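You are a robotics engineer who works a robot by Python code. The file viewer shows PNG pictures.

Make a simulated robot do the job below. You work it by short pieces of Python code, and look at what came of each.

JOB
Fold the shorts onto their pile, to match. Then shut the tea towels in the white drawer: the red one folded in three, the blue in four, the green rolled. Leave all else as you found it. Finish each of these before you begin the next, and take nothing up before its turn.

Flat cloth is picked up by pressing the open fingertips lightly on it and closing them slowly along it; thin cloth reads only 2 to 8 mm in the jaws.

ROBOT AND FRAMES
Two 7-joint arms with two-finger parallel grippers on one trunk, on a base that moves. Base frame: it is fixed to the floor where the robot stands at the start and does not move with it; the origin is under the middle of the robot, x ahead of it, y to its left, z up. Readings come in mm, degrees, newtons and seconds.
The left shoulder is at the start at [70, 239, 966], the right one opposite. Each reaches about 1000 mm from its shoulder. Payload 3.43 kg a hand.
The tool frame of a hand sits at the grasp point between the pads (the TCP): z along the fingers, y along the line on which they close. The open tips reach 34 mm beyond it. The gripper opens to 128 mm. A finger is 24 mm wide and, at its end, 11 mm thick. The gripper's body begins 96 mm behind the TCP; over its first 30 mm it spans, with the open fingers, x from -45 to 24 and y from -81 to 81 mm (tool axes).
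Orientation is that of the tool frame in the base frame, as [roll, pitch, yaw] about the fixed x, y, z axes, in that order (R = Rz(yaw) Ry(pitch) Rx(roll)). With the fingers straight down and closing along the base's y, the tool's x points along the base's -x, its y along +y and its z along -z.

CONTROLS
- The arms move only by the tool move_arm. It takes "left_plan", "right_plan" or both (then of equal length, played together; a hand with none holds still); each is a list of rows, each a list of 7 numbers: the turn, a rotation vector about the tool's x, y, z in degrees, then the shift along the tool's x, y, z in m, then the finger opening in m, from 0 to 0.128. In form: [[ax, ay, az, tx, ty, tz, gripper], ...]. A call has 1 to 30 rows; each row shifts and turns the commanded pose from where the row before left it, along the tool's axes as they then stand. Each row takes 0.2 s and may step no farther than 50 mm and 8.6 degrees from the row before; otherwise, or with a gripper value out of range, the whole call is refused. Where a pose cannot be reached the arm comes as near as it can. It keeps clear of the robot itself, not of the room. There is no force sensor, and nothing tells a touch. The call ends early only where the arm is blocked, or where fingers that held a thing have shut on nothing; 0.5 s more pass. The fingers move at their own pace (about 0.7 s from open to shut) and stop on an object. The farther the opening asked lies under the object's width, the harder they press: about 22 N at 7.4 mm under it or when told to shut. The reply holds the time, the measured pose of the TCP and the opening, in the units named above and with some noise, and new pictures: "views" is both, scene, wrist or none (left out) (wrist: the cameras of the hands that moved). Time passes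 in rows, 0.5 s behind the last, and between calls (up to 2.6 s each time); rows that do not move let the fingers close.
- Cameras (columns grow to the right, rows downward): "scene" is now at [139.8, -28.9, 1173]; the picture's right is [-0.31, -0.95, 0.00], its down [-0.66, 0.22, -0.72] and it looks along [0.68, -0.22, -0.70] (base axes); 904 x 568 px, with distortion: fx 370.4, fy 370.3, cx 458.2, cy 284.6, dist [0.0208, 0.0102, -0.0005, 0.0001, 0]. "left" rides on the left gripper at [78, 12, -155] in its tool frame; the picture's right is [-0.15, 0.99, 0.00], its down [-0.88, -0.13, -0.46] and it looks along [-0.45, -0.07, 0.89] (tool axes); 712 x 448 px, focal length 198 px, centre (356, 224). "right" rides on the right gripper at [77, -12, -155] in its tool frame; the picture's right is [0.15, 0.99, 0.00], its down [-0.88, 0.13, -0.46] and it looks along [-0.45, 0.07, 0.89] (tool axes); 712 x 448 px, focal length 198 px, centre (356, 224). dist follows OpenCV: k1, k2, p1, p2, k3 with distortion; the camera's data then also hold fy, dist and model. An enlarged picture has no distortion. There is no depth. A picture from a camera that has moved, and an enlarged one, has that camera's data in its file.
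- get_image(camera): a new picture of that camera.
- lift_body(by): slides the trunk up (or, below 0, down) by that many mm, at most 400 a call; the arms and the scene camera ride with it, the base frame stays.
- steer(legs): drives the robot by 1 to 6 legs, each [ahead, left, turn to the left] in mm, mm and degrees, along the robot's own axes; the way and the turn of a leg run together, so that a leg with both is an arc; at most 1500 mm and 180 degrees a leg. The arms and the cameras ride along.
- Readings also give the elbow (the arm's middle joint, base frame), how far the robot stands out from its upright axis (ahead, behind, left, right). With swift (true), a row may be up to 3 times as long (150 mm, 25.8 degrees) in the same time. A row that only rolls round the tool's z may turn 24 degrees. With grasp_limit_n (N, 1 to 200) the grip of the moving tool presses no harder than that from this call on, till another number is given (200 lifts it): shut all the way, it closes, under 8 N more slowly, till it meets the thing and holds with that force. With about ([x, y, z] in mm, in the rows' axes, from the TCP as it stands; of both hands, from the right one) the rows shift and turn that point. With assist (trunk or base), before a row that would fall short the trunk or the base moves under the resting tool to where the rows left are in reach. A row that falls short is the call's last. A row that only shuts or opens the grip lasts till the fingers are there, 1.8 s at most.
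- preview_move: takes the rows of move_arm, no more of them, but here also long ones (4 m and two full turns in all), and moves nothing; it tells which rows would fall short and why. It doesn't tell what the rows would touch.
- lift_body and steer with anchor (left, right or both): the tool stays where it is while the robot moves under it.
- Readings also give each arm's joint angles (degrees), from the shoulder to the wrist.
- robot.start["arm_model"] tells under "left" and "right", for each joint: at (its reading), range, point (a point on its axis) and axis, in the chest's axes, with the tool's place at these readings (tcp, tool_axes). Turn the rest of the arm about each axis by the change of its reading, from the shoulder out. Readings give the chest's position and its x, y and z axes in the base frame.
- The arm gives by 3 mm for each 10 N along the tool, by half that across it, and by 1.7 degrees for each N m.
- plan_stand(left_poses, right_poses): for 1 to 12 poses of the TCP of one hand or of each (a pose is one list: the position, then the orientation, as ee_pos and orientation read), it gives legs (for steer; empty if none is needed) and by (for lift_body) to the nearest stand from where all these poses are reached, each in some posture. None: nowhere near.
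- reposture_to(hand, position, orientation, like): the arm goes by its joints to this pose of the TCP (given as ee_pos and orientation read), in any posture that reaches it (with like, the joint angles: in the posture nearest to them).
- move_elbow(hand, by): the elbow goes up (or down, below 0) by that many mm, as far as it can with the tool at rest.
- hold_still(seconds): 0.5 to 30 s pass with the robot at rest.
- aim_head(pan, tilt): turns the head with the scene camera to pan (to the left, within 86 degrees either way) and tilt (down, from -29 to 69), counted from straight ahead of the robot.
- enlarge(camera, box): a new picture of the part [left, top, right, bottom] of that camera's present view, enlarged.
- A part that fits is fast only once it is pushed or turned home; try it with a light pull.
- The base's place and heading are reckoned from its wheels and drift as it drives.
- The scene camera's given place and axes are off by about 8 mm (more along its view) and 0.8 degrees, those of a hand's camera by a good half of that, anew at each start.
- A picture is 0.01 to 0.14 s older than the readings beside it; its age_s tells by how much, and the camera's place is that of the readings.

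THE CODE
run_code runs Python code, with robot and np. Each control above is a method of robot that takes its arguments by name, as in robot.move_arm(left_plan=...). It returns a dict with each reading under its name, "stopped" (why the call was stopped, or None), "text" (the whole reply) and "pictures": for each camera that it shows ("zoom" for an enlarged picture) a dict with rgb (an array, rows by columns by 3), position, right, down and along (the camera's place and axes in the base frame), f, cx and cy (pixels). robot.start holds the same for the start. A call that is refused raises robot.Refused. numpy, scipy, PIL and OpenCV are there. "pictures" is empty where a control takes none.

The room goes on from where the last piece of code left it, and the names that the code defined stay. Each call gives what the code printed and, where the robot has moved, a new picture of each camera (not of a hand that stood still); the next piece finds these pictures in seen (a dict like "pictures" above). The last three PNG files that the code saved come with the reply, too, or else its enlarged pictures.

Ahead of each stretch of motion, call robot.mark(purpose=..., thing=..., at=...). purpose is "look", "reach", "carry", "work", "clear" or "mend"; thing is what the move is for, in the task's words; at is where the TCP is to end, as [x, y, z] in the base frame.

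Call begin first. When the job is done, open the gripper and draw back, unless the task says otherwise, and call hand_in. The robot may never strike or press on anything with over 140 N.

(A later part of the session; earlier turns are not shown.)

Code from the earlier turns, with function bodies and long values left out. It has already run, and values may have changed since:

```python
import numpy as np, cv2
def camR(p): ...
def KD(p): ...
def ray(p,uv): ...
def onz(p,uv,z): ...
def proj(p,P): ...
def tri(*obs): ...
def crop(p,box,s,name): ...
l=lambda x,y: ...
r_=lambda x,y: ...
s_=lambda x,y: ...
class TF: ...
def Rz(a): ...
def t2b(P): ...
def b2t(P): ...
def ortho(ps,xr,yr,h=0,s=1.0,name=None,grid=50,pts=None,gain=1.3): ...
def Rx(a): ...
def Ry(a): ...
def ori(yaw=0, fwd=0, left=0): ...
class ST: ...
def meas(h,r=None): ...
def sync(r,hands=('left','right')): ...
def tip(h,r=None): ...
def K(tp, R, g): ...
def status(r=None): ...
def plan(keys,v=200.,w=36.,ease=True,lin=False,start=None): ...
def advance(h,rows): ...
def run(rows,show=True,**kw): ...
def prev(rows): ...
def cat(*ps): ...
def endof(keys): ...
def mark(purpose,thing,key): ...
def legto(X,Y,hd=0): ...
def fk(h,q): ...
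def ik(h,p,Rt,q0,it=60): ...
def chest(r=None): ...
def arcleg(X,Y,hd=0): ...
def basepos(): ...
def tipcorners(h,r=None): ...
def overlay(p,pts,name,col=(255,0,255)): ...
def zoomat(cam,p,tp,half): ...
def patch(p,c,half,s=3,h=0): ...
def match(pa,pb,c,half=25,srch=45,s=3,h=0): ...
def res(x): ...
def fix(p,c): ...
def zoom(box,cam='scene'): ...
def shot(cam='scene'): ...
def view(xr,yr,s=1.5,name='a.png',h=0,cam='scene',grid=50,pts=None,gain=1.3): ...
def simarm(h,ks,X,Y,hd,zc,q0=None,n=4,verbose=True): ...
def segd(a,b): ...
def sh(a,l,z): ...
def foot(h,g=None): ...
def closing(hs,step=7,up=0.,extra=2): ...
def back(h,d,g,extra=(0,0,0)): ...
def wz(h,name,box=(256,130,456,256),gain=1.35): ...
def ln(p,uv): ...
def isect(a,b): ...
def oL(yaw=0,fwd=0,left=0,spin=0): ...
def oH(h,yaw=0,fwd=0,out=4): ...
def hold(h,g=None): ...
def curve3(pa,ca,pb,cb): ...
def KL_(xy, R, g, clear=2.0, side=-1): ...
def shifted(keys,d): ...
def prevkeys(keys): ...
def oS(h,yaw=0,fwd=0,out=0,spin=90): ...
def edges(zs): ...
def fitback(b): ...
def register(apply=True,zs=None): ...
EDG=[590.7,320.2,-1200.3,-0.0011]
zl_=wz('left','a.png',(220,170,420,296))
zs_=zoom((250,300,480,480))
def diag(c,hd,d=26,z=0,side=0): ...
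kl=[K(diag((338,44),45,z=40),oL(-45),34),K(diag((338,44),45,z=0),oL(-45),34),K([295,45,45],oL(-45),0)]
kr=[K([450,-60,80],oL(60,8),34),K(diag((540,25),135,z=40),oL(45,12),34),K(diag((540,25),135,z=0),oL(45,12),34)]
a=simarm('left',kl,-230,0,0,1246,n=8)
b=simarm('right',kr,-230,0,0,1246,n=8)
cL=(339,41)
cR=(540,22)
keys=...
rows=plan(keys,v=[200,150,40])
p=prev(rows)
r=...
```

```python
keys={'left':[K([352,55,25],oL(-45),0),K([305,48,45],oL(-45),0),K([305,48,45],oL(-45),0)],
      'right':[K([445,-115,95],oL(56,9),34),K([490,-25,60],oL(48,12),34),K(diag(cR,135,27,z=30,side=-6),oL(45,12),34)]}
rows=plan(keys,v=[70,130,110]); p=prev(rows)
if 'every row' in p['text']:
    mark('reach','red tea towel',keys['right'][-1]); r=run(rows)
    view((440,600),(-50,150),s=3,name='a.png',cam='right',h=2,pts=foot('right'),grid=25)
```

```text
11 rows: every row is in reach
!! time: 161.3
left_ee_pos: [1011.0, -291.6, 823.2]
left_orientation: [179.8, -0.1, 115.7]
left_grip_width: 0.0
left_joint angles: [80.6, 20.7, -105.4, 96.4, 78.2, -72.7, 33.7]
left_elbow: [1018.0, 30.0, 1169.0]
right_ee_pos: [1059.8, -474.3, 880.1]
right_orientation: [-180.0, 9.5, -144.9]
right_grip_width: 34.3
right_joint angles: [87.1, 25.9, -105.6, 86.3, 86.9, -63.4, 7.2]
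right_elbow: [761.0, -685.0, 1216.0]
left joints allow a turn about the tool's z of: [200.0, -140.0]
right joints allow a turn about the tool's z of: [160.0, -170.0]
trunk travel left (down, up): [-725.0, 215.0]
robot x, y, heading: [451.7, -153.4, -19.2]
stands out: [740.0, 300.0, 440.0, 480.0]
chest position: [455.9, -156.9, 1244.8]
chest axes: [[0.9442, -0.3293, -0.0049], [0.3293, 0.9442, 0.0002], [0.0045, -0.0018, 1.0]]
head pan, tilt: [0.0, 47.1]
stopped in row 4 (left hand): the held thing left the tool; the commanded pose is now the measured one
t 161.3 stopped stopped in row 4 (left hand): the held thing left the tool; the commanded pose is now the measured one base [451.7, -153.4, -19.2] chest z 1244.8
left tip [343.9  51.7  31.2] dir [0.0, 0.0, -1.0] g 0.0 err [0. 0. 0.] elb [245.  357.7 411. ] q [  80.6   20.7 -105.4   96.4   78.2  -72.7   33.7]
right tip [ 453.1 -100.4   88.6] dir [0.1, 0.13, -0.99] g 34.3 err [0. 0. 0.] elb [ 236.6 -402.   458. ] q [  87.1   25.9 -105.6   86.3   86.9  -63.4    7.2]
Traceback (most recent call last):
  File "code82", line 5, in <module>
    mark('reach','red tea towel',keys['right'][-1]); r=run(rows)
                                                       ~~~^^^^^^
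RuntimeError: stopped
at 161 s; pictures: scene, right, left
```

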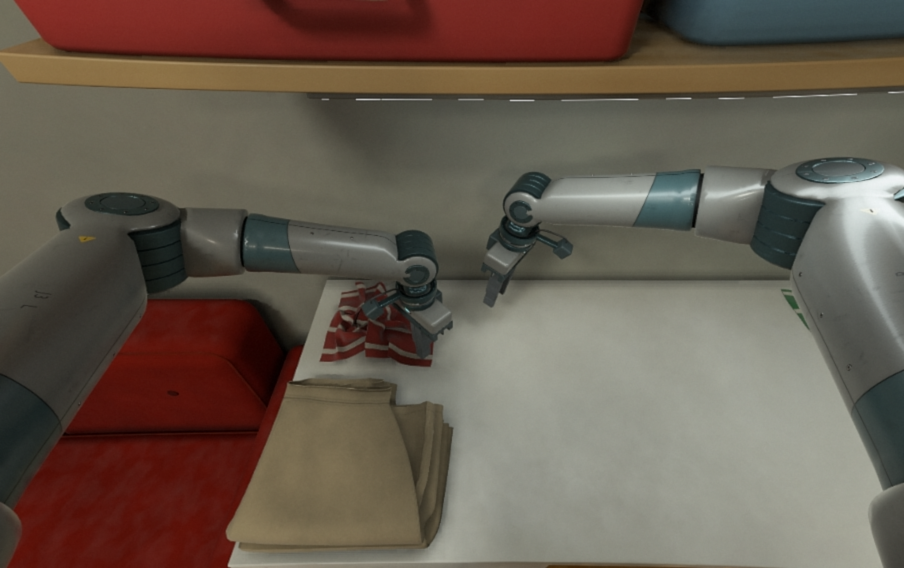

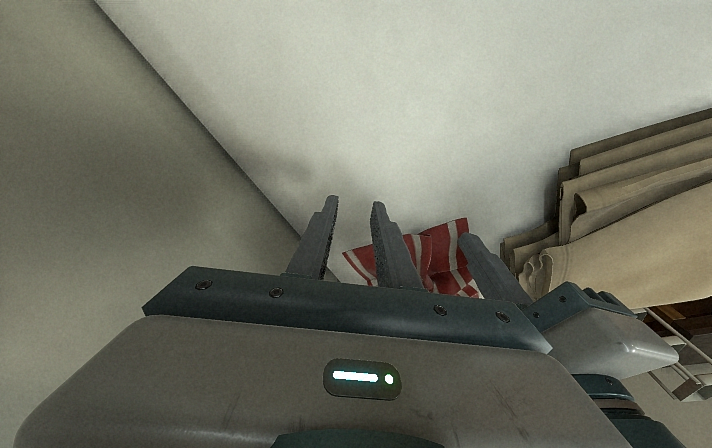

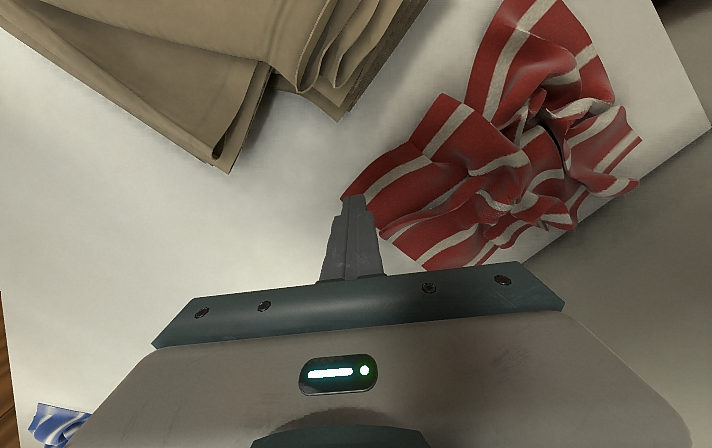

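```python
view((280,480),(-10,210),s=3.2,name='a.png',cam='left',h=2,grid=25);view((280,600),(-20,340),s=2.6,name='c.png',h=2);
```

```text
at 161 s; pictures: a.png, c.png
```

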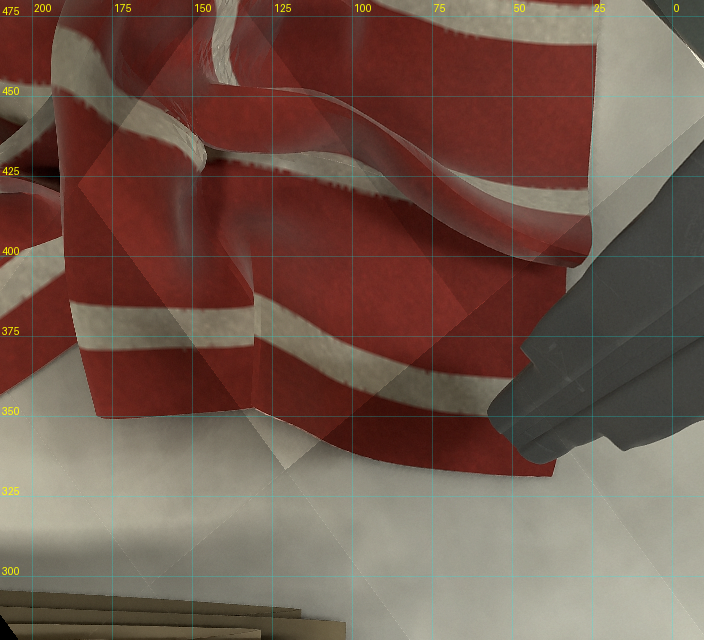

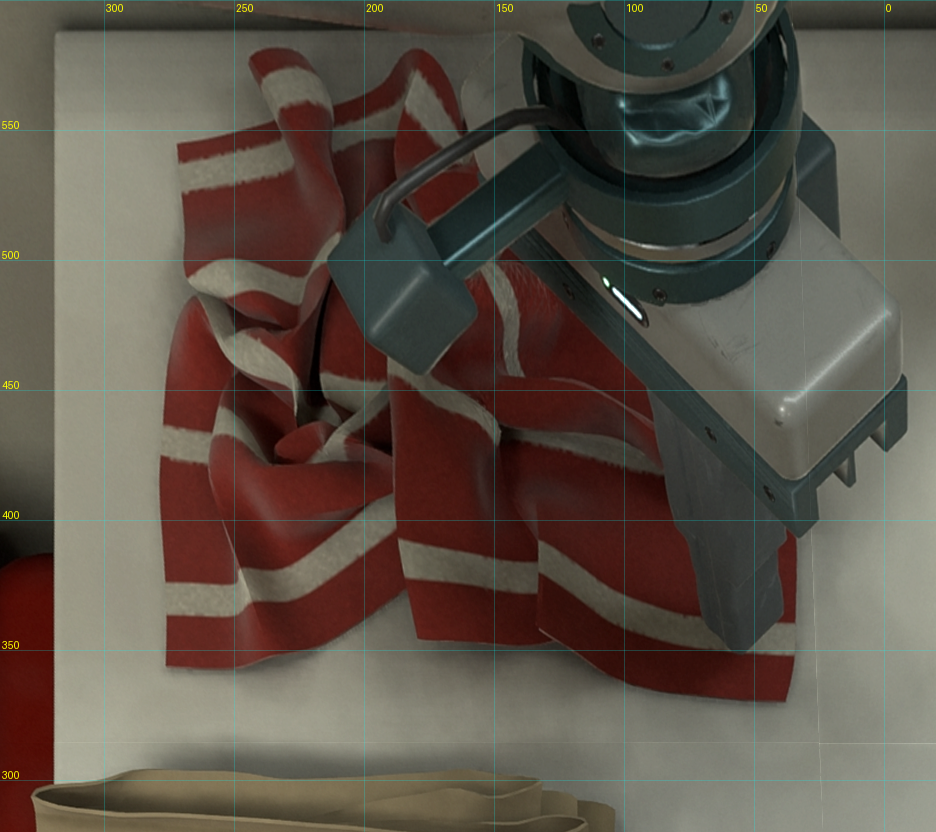

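```python
ST.g={'left':0,'right':34}
cL=(331,38)
keys={'left':[K(diag(cL,45,36,z=26),oL(-45),46),K(diag(cL,45,43,z=16),oL(-45),46),K(diag(cL,45,43,z=-0.5),oL(-45),46)]}
rows=plan(keys,v=[25,30,35])
mark('mend','red tea towel',keys['left'][-1]); r=run(rows); wz('left','a.png')
e=ST.last['left_ee_pos'][2]-ST.cmd['left'][0][2]
if 1<e<6:
    r=run(closing(['left'],step=6,extra=1)); wz('left','b.png',(296,160,416,236))
```

```text
t 163.7 stopped None base [451.7, -153.4, -19.2] chest z 1245.0
left tip [361.6  68.1   3. ] dir [0.0, 0.0, -1.0] g 45.1 err [ 0.  -0.4  3.5] elb [239.3 362.1 394. ] q [  78.1   21.2 -105.7   91.5   77.4  -70.8   28.8]
right tip [ 452.7 -100.2   88.9] dir [0.1, 0.14, -0.99] g 34.3 err [-0.4  0.3  0.3] elb [ 236.6 -402.   458. ] q [  87.    25.9 -105.6   86.3   86.8  -63.3    7.2]
t 171.5 stopped None base [451.7, -153.4, -19.2] chest z 1244.8
left tip [361.8  68.2   3.1] dir [0.0, -0.0, -1.0] g 5.6 err [ 0.3 -0.2  3.6] elb [238.6 364.  393. ] q [  77.9   21.5 -105.4   91.7   77.3  -70.6   28.8]
right tip [ 452.9 -100.4   88.6] dir [0.1, 0.14, -0.99] g 34.3 err [-0.3  0.1  0. ] elb [ 236.6 -402.   458. ] q [  87.    25.9 -105.6   86.2   86.9  -63.3    7.1]
at 172 s; pictures: scene, left, a.png, b.png
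```

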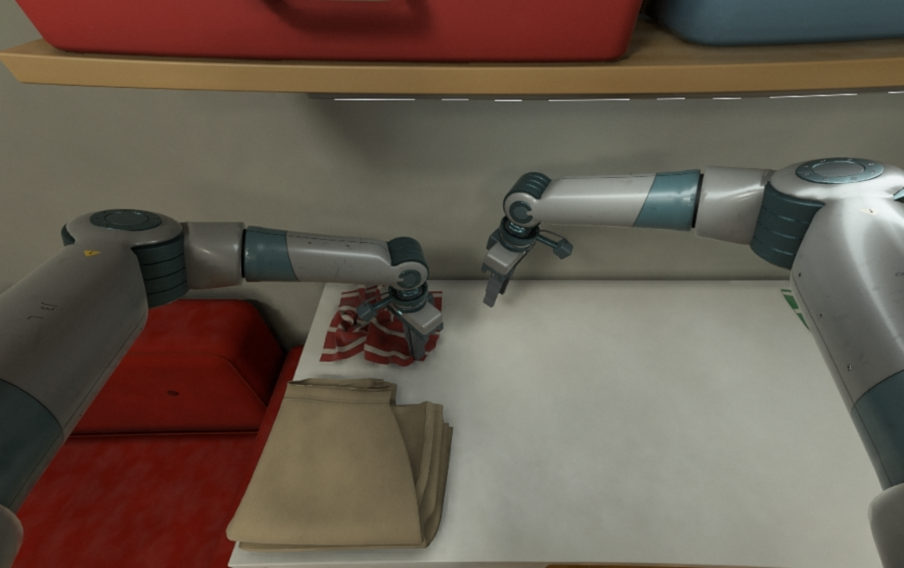

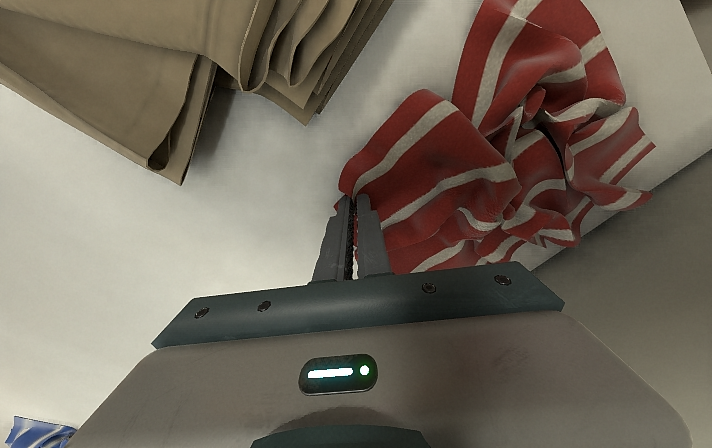

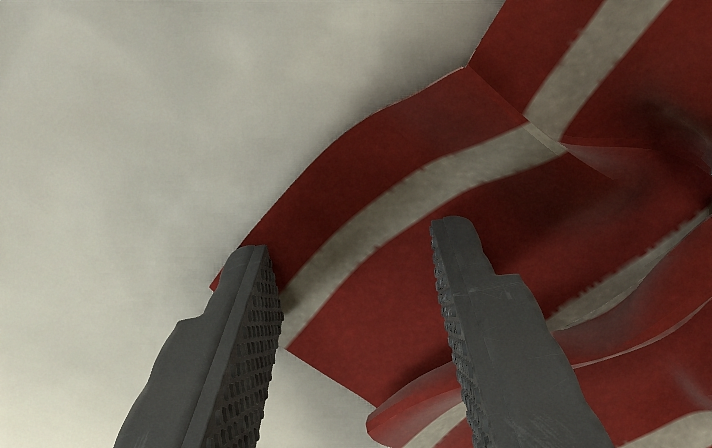

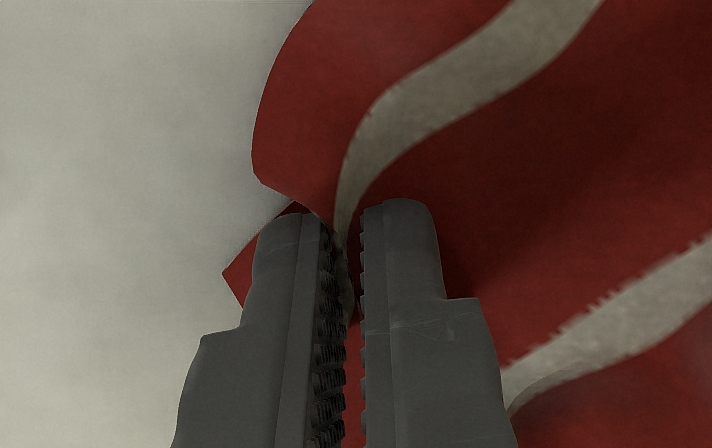

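```python
src12=r'''
def closing(hs,step=6,up=1.,extra=2):
    g0=max(ST.g[h] for h in hs); n=int(np.ceil(g0/step)); rows={}
    for h in hs:
        R=ST.cmd[h][1]; d=R.T@np.array([0,0,up/1000./(n+extra)])
        rows[h]=[[0,0,0,*map(float,d),float(ST.g[h]*max(0,1-(i+1)/n))/1000] for i in range(n+extra)]
    return rows
def opening(hs,g,step=8,up=0.8):
    n=int(np.ceil((g-12)/step))+1; rows={}
    for h in hs:
        R=ST.cmd[h][1]; d=R.T@np.array([0,0,up/1000./n])
        rows[h]=[[0,0,0,*map(float,d),float(x)/1000] for x in np.linspace(14,g,n)]
    return rows
def defl(h): return ST.last[h+'_ee_pos'][2]-ST.cmd[h][0][2]
'''
open('h.py','a').write(src12); exec(src12)
keys={'left':[K([354,64,25],oL(-45),0),K([310,60,45],oL(-45),0),K([310,60,45],oL(-45),0)],
      'right':[K([456,-92,85],oL(54,10),46),K([488,-20,62],oL(48,12),46),K(diag(cR,135,43,z=42,side=-6),oL(45,12),46)]}
rows=plan(keys,v=[60,110,110]); p=prev(rows)
if 'every row' in p['text']:
    mark('reach','red tea towel',keys['right'][-1]); r=run(rows)
    view((440,600),(-50,150),s=3,name='a.png',cam='right',h=2,pts=foot('right'),grid=25)
```

```text
11 rows: every row is in reach
t 175.1 stopped None base [451.7, -153.4, -19.2] chest z 1244.7
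left tip [310.3  60.8  44.9] dir [-0.0, -0.0, -1.0] g 2.1 err [ 0.5  0.8 -0.1] elb [239.1 377.9 416. ] q [  81.2   23.5 -105.1  104.4   76.9  -74.1   38.8]
right tip [513.9  56.8  42.7] dir [0.14, 0.15, -0.98] g 46.2 err [0.2 0.1 0.7] elb [ 261.1 -231.6  408. ] q [  80.3    2.7 -103.1   57.2   86.4  -61.6   11.4]
at 175 s; pictures: scene, right, left, a.png
```

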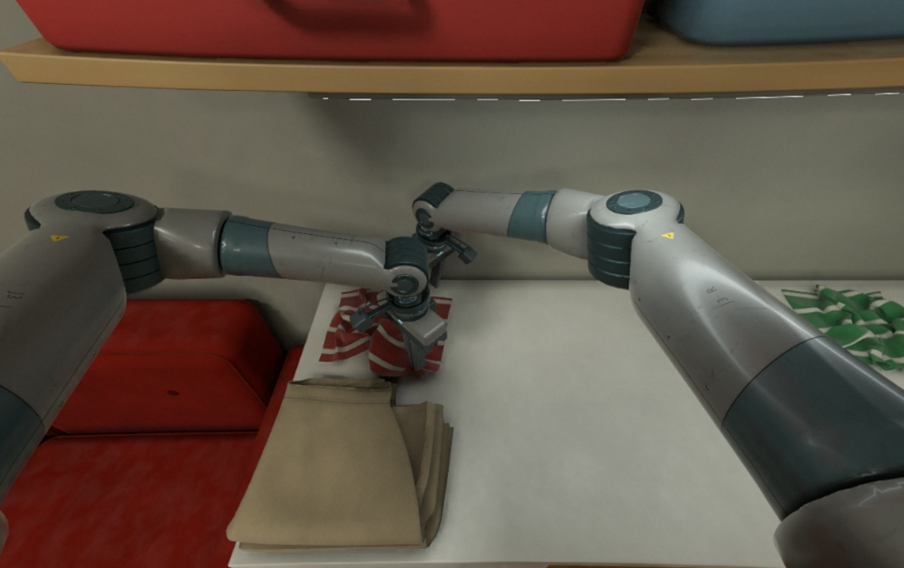

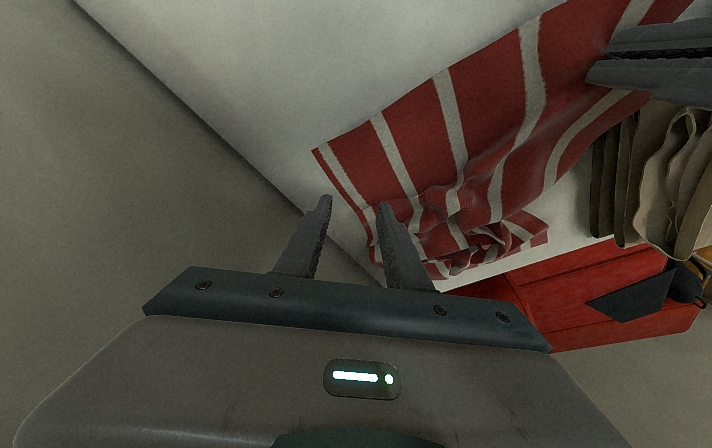

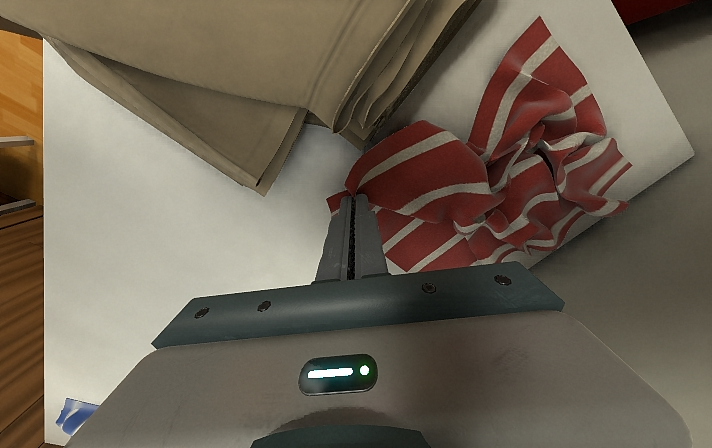

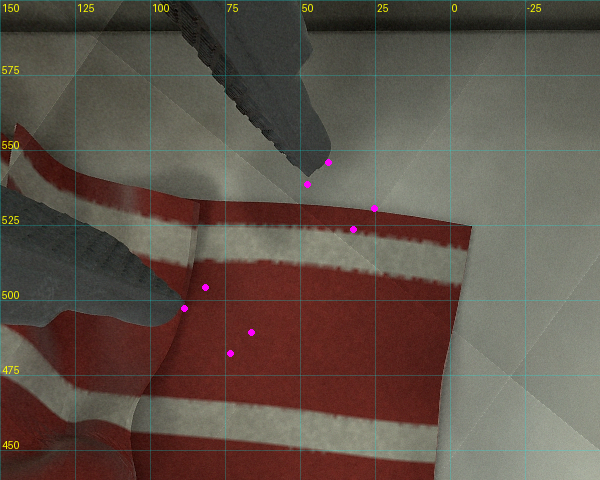

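```python
cR=(524,-7)
keys={'right':[K(diag(cR,130,43,z=20,side=-5),oL(41,9),46),K(diag(cR,130,43,z=1,side=-5),oL(40,8),46)]}
rows=plan(keys,v=[90,35]); p=prev(rows)
if 'every row' in p['text']:
    mark('reach','red tea towel',keys['right'][-1]); r=run(rows); wz('right','a.png')
    if 1<defl('right')<6:
        mark('work','red tea towel',keys['right'][-1]); r=run(closing(['right'])); wz('right','b.png',(296,160,416,236))
```

```text
6 rows: every row is in reach
t 176.6 stopped None base [451.7, -153.4, -19.2] chest z 1244.4
left tip [309.8  60.7  45.5] dir [-0.0, -0.0, -1.0] g 2.1 err [0.  0.8 0.5] elb [239.1 377.9 416. ] q [  81.2   23.5 -105.1  104.4   76.9  -74.1   38.8]
right tip [499.9  29.    5.3] dir [0.11, 0.09, -0.99] g 46.2 err [-0.6 -0.1  4.2] elb [ 257.7 -237.   391. ] q [  78.4    3.4 -105.8   56.9   86.1  -61.8   16.1]
t 179.2 stopped None base [451.7, -153.4, -19.2] chest z 1244.3
left tip [310.2  60.8  45. ] dir [-0.0, -0.0, -1.0] g 2.1 err [0.4 0.8 0. ] elb [239.1 377.9 416. ] q [  81.2   23.5 -105.1  104.3   76.9  -74.1   38.7]
right tip [500.7  28.9   5.2] dir [0.11, 0.09, -0.99] g 2.4 err [ 0.3 -0.3  3.2] elb [ 258.  -234.8  391. ] q [  78.4    3.1 -105.7   56.4   86.2  -62.2   15.9]
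at 179 s; pictures: scene, right, a.png, b.png
```

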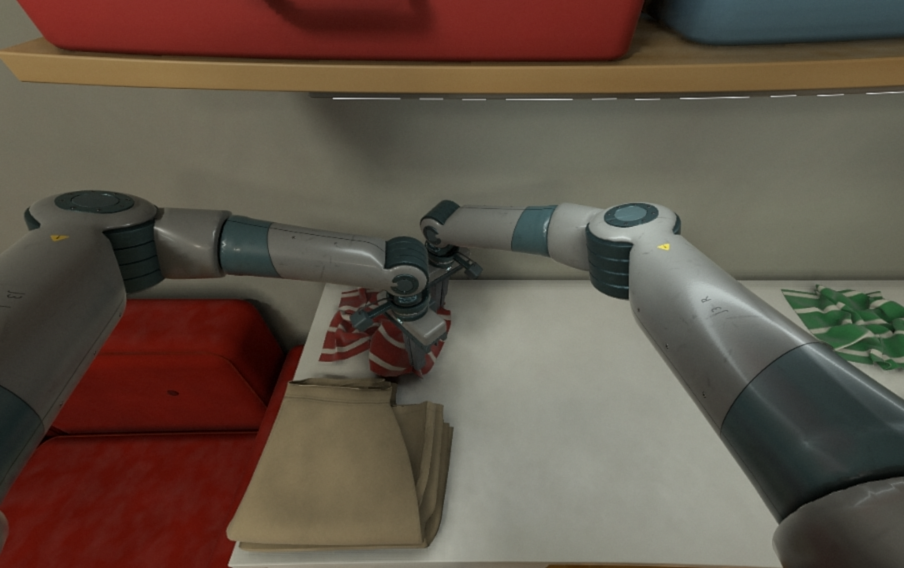

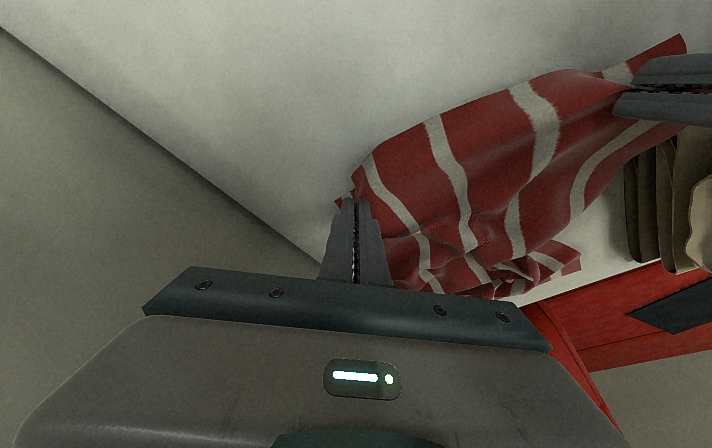

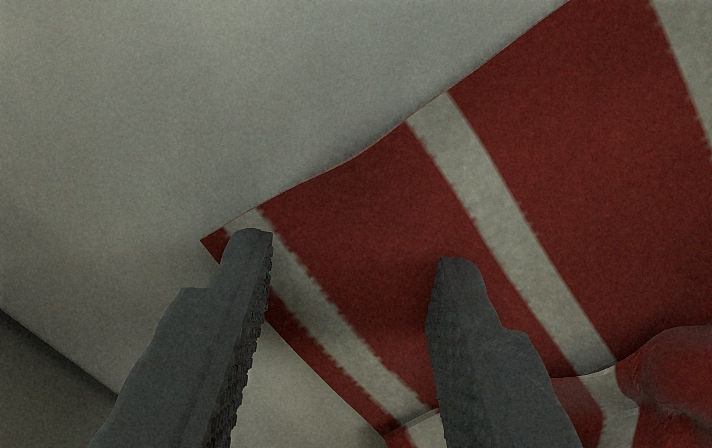

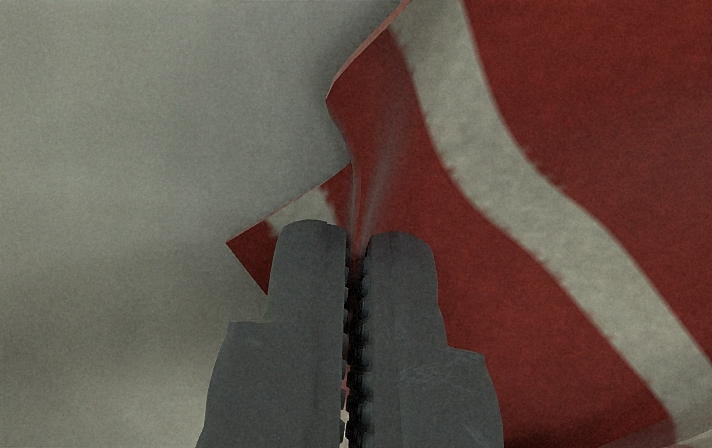

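```python
keys={'left':[K([325,45,50],oL(-47),0)],'right':[K([505,15,50],oL(40,8),0)]}
rows=plan(keys,v=70)
mark('carry','red tea towel',K([185,-410,50],oL(-47),0)); r=run(rows)
r=robot.steer(legs=[[0,-370,0],[-140,-90,0]]); sync(r); status(); print(basepos())
zs=register(True); ortho(zs,(-80,660),(-1230,400),s=.95,grid=100,name='a.png');
```

```text
t 180.8 stopped None base [451.7, -153.4, -19.2] chest z 1244.2
left tip [324.8  45.7  49.9] dir [0.0, -0.0, -1.0] g 2.1 err [-0.   0.9 -0.1] elb [244.7 361.8 418. ] q [  81.5   21.3 -104.3  101.2   78.   -74.4   35.8]
right tip [504.6  14.9  50.5] dir [0.11, 0.09, -0.99] g 2.4 err [-0.5  0.2  0.5] elb [ 263.  -258.4  418. ] q [  81.9    6.3 -103.7   61.5   86.8  -65.6   16.9]
t 185.2 stopped None base [161.2, -545.0, -19.7] chest z 1244.2
left tip [ 183.1 -423.4   50.1] dir [0.0, -0.0, -1.0] g 2.1 err [0. 0. 0.] elb [ 106.8 -107.3  418. ] q [  81.6   21.1 -104.4  101.    78.1  -74.7   35.8]
right tip [ 362.2 -455.7   50.4] dir [0.11, 0.09, -0.99] g 2.4 err [0. 0. 0.] elb [ 117.9 -727.9  418. ] q [  81.8    6.5 -103.6   61.6   86.9  -65.4   16.8]
(array([-375.9, -466.4]), np.float64(-0.5632754386243768))
back slope 0.0008 X0 588.1 n 10 span 225 dy []
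back slope -0.0029 X0 589.0 n 10 span 225 dy []
at 185 s; pictures: scene, right, left, a.png
```

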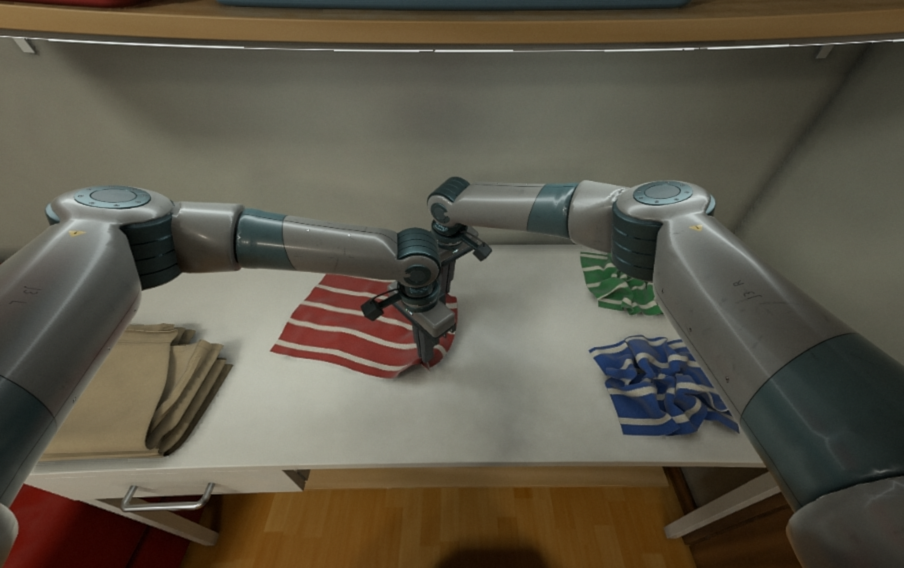

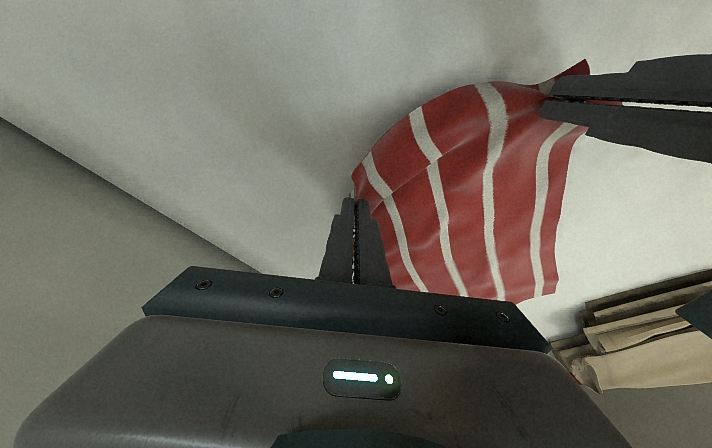

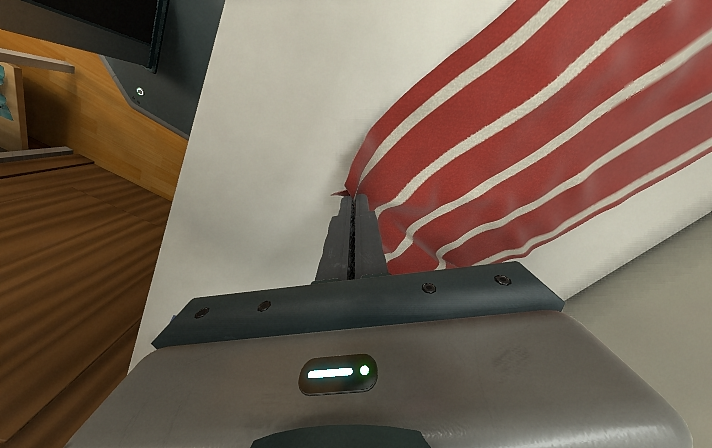

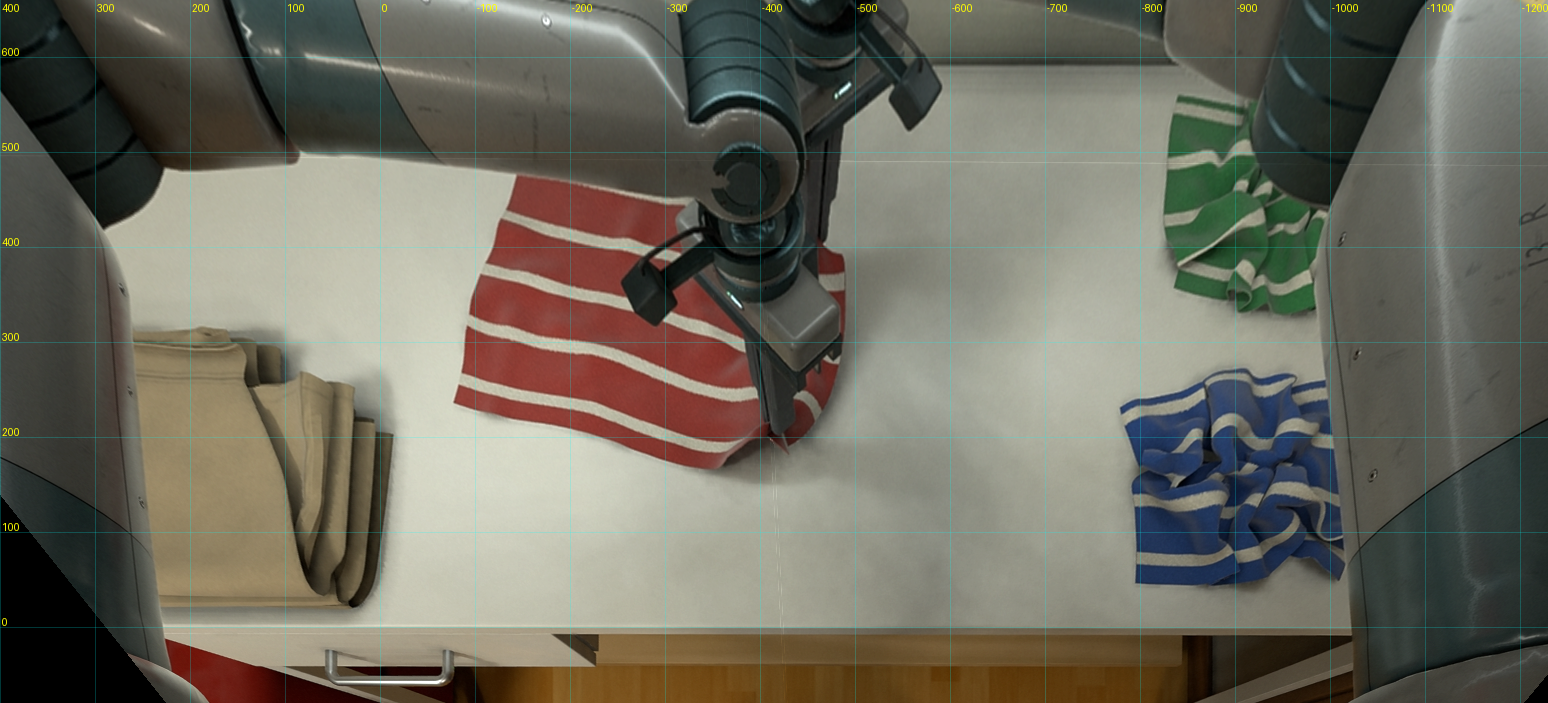

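```python
src13=r'''
def register(apply=True,zs=None):
    zs=zs or view((-60,660),(-1230,400),s=0.95,grid=100,name=None)
    for it in range(2 if apply else 1):
        e=edges(zs)
        if len(e['back'])<8: print('no back edge'); return zs
        c,n,sp=fitback(e['back']); dy=[]
        if sp<700: c=np.array([EDG[3],np.median(e['back'][:,1]-EDG[3]*e['back'][:,0])])
        for k,y0 in(('left',EDG[1]),('right',EDG[2])):
            if len(e[k])>=4:
                v=e[k][:,1]+c[0]*(e[k][:,0]-590); m=np.median(v); 
                if np.mean(np.abs(v-m)<2)>.5: dy.append(m-y0)
        print('back slope %.4f X0 %.1f n %d span %d'%(c[0],c[1],n,sp),'dy',np.array(dy))
        if apply:
            d=np.mean(dy) if dy else 0.; c0=t2b([np.polyval(c,-440),-440+d,0]); TF.ang-=np.degrees(np.arctan(c[0]-EDG[3])); TF.o=(c0-Rz(TF.ang)@np.array([EDG[0],-440,0]))[:2]
    return zs
def pair(c,hd,sep,z,spins,fwd=0,g=0):
    # c: middle, hd: heading of the line from the right grip to the left grip
    u=np.array([np.cos(np.radians(hd)),np.sin(np.radians(hd))])*sep/2; y=hd-90
    return K([c[0]+u[0],c[1]+u[1],z],oL(y,fwd,0,spins[0]),g),K([c[0]-u[0],c[1]-u[1],z],oL(y,fwd,0,spins[1]),g)
def pairs(ps): return {'left':[p[0] for p in ps],'right':[p[1] for p in ps]}
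'''
open('h.py','a').write(src13); exec(src13)
SP=(-130,-40)
keys=pairs([pair((220,-455),150,183,130,SP),pair((120,-465),120,184,250,SP),pair((20,-465),95,185,360,SP,-6),pair((-30,-465),90,185,395,SP,-12)])
rows=plan(keys,v=170); p=prev(rows)
for h in keys: simarm(h,keys[h],*basepos()[0],0,1245)
if 'every row' in p['text']:
    mark('work','red tea towel',keys['left'][-1]); r=run(rows)
```

```text
17 rows: every row is in reach
left tip [ 141. -409.  130.] err 0 q [  89.   24. -103.  111.   84.  -78.   18.] elb [ 98. -82. 472.] wr [ 141. -409.  400.]
left tip [  74. -385.  250.] err 0 q [100.  29. -96. 126.  96. -84.  -3.] elb [ 80. -49. 551.] wr [  74. -385.  520.]
left tip [  12. -373.  360.] err 0 q [108.  31. -85. 128. 117. -90. -27.] elb [ 59. -33. 607.] wr [  40. -370.  629.]
left tip [ -30. -372.  395.] err 0 q [109.  30. -81. 128. 127. -92. -29.] elb [ 56. -38. 622.] wr [  26. -372.  659.]
right tip [ 299. -501.  130.] err 0 q [  89.   14. -103.   76.   93.  -77.   42.] elb [ 117. -776.  475.] wr [ 299. -501.  400.]
right tip [ 166. -545.  250.] err 0 q [ 101.   27. -100.  110.   98.  -82.   91.] elb [  83. -870.  563.] wr [ 166. -545.  520.]
right tip [  28. -557.  360.] err 0 q [114.  30. -94. 125. 118. -85. 128.] elb [  47. -892.  646.] wr [  56. -555.  629.]
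right tip [ -30. -558.  395.] err 0 q [118.  31. -91. 128. 129. -85. 135.] elb [  34. -895.  669.] wr [  26. -557.  659.]
t 189.9 stopped None base [161.2, -545.0, -19.7] chest z 1243.8
left tip [ -30.7 -371.9  395.1] dir [-0.21, 0.0, -0.98] g 2.1 err [-0.4  0.7  0. ] elb [ 65.4 -39.3 620. ] q [109.6  30.9 -79.3 130.2 127.9 -91.8 -26.9]
right tip [ -30.8 -557.2  393.6] dir [-0.21, -0.0, -0.98] g 2.4 err [-0.7  0.6 -1.4] elb [  35.2 -894.5  673. ] q [118.8  29.8 -90.4 129.4 129.9 -83.7 136.4]
at 190 s; pictures: scene, right, left
```

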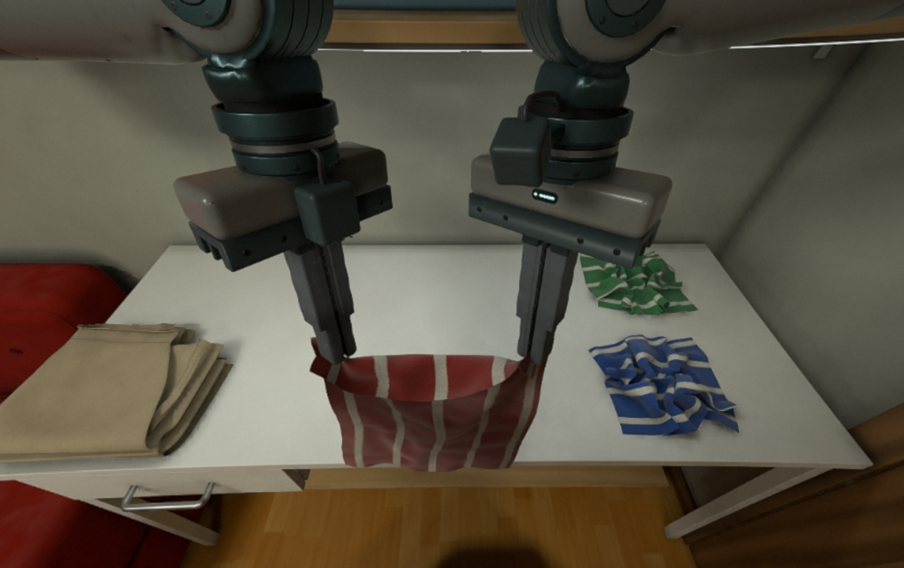

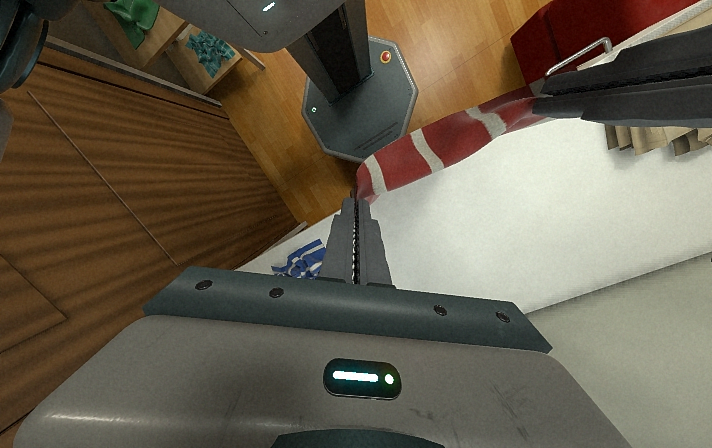

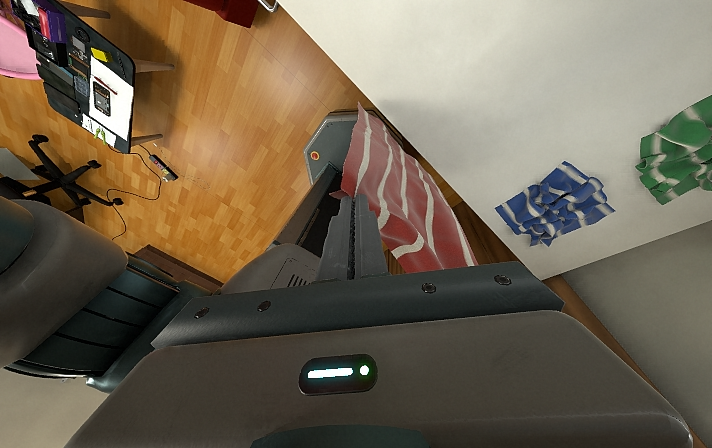

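```python
zs=register(True); Ss=shot();Ls=shot('left')
print(b2t(tri((Ss,(343,463)),(Ls,(358,101)))[0]),[b2t(onz(Ss,(510,467),TF.z+h)) for h in (10,25,40)]); status(); wz('scene','a.png',(290,320,570,490));
```

```text
back slope 0.0007 X0 591.3 n 27 span 1425 dy [-5.6 -5.2]
back slope -0.0012 X0 590.1 n 27 span 1425 dy [-0.3  0.4]
[ -14.5 -293.9   46.1] [array([ -12.9, -572.6,   10. ]), array([ -17.6, -570.5,   25. ]), array([ -22.3, -568.4,   40. ])]
t 189.9 stopped None base [161.2, -545.0, -19.7] chest z 1243.8
left tip [ -31.  -367.7  395.1] dir [-0.21, 0.0, -0.98] g 2.1 err [-0.4  0.7  0. ] elb [ 64.5 -34.9 620. ] q [109.6  30.9 -79.3 130.2 127.9 -91.8 -26.9]
right tip [ -30.9 -553.   393.6] dir [-0.21, -0.0, -0.98] g 2.4 err [-0.7  0.6 -1.4] elb [  35.7 -890.1  673. ] q [118.8  29.8 -90.4 129.4 129.9 -83.7 136.4]
at 192 s; pictures: a.png
```

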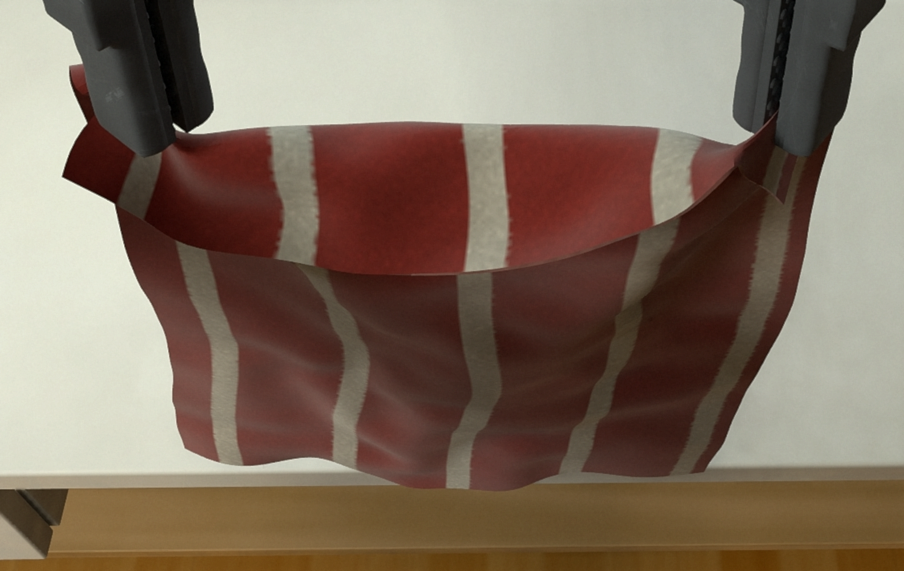

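```python
def pr(X,z,Yc,sep,sp,fwd,dX=0,dz=0,g=0):
    return K([X-dX/2,Yc+sep/2,z-dz/2],oL(0,fwd,0,sp[0]),g),K([X+dX/2,Yc-sep/2,z+dz/2],oL(0,fwd,0,sp[1]),g)
Yc=-460
keys=pairs([pr(-48,365,Yc,186,SP,-14,0,8),pr(-40,290,Yc,186,SP,-14,3,14),pr(45,190,Yc,186,SP,-10,9,11),pr(190,95,Yc,186,SP,0,14,4),pr(358,60,Yc,186,SP,10,15,0)])
rows=plan(keys,v=[100,130,150,150,130]); p=prev(rows)
if 'every row' in p['text']:
    mark('work','red tea towel',keys['left'][-1]); r=run(rows); view((-20,470),(-680,-240),s=1.8,h=2)
```

```text
23 rows: every row is in reach
t 197.4 stopped None base [161.2, -545.0, -19.7] chest z 1243.4
left tip [ 350.1 -366.4   60.3] dir [0.17, 0.0, -0.99] g 2.1 err [-0.1  0.6  0.3] elb [ 108.7 -101.   419. ] q [  81.5   21.4 -100.5   79.5   75.1  -70.5  -66.9]
right tip [ 364.7 -552.8   59.3] dir [0.17, -0.0, -0.99] g 2.4 err [-0.6  0.4 -0.7] elb [ 115.7 -797.6  454. ] q [  87.3   16.3 -111.5   74.1   84.   -62.7  101.2]
at 197 s; pictures: scene, right, left, a.png
```

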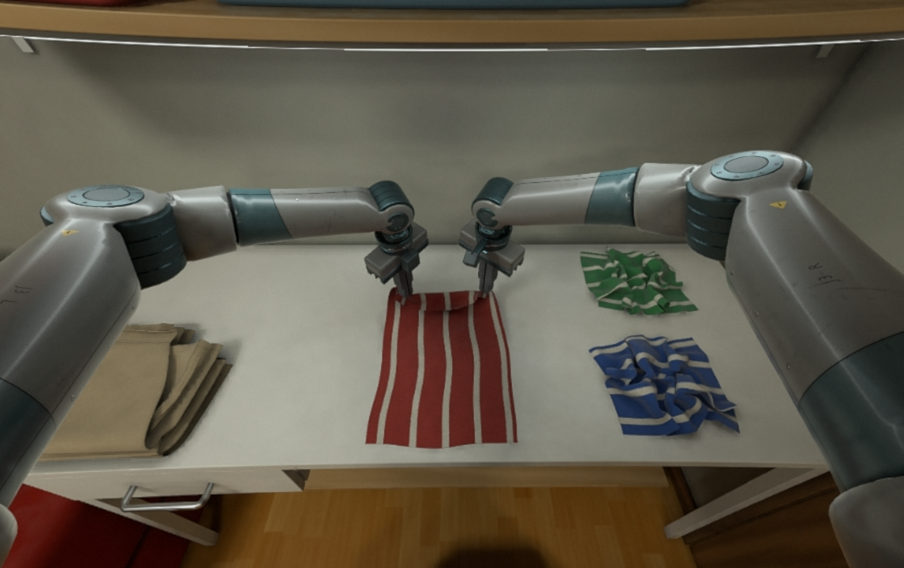

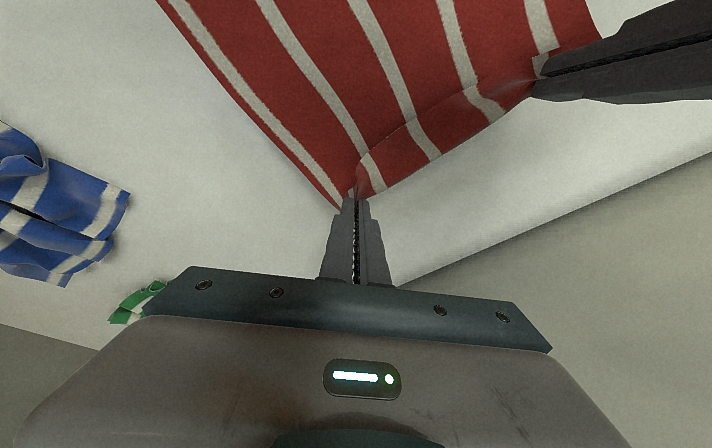

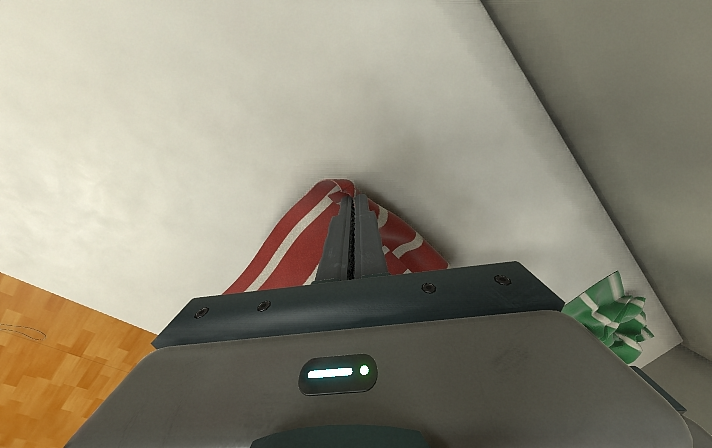

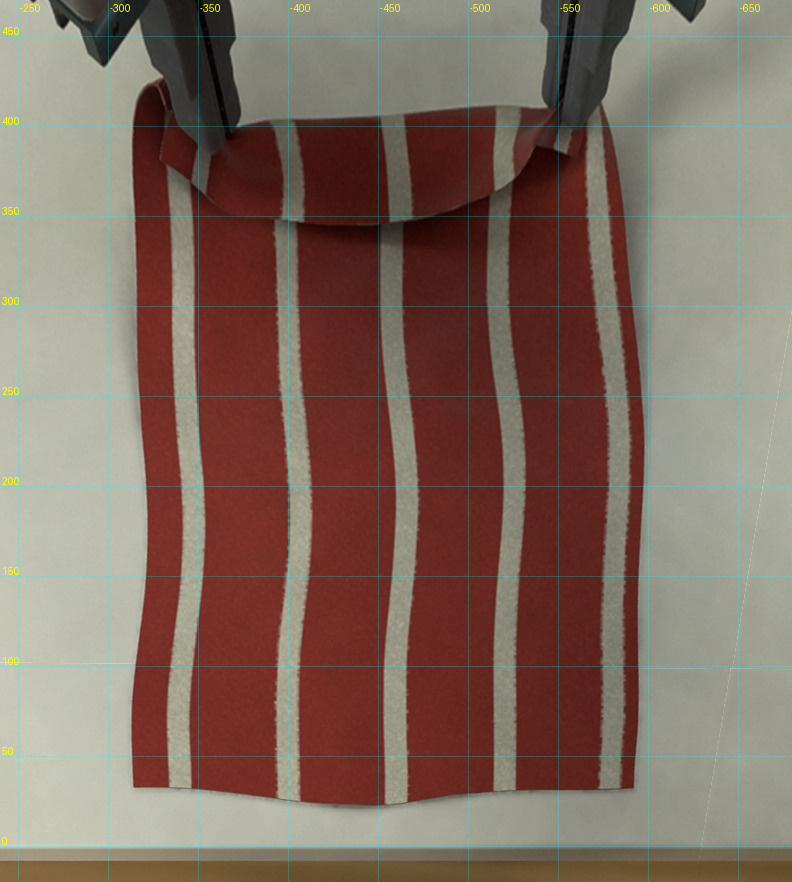

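```python
keys=pairs([pr(325,82,Yc,186,SP,4,15),pr(270,68,Yc,186,SP,-10,14),pr(234,45,Yc,186,SP,-20,13),pr(229,22,Yc,186,SP,-16,13),pr(229,11,Yc,186,SP,-8,13)])
rows=plan(keys,v=[90,110,90,60,40]); p=prev(rows)
if 'every row' in p['text']:
    mark('work','red tea towel',keys['left'][-1]); r=run(rows); view((-20,400),(-680,-240),s=1.8,h=4); wz('right','b.png',(256,20,656,272))
```

```text
11 rows: every row is in reach
t 200.3 stopped None base [161.2, -545.0, -19.7] chest z 1244.7
left tip [ 222.2 -365.6   11.2] dir [-0.14, 0.0, -0.99] g 2.1 err [0.3 1.3 0.1] elb [ 97.8 -87.8 388. ] q [  76.9   23.2 -101.7   85.8   86.2  -76.1  -65.7]
right tip [ 235.3 -551.3   12. ] dir [-0.14, 0.0, -0.99] g 2.4 err [0.3 1.6 1. ] elb [ 107.1 -815.4  422. ] q [  82.7   18.7 -111.1   81.8   93.5  -69.2  101.6]
at 200 s; pictures: scene, right, left, a.png, b.png
```

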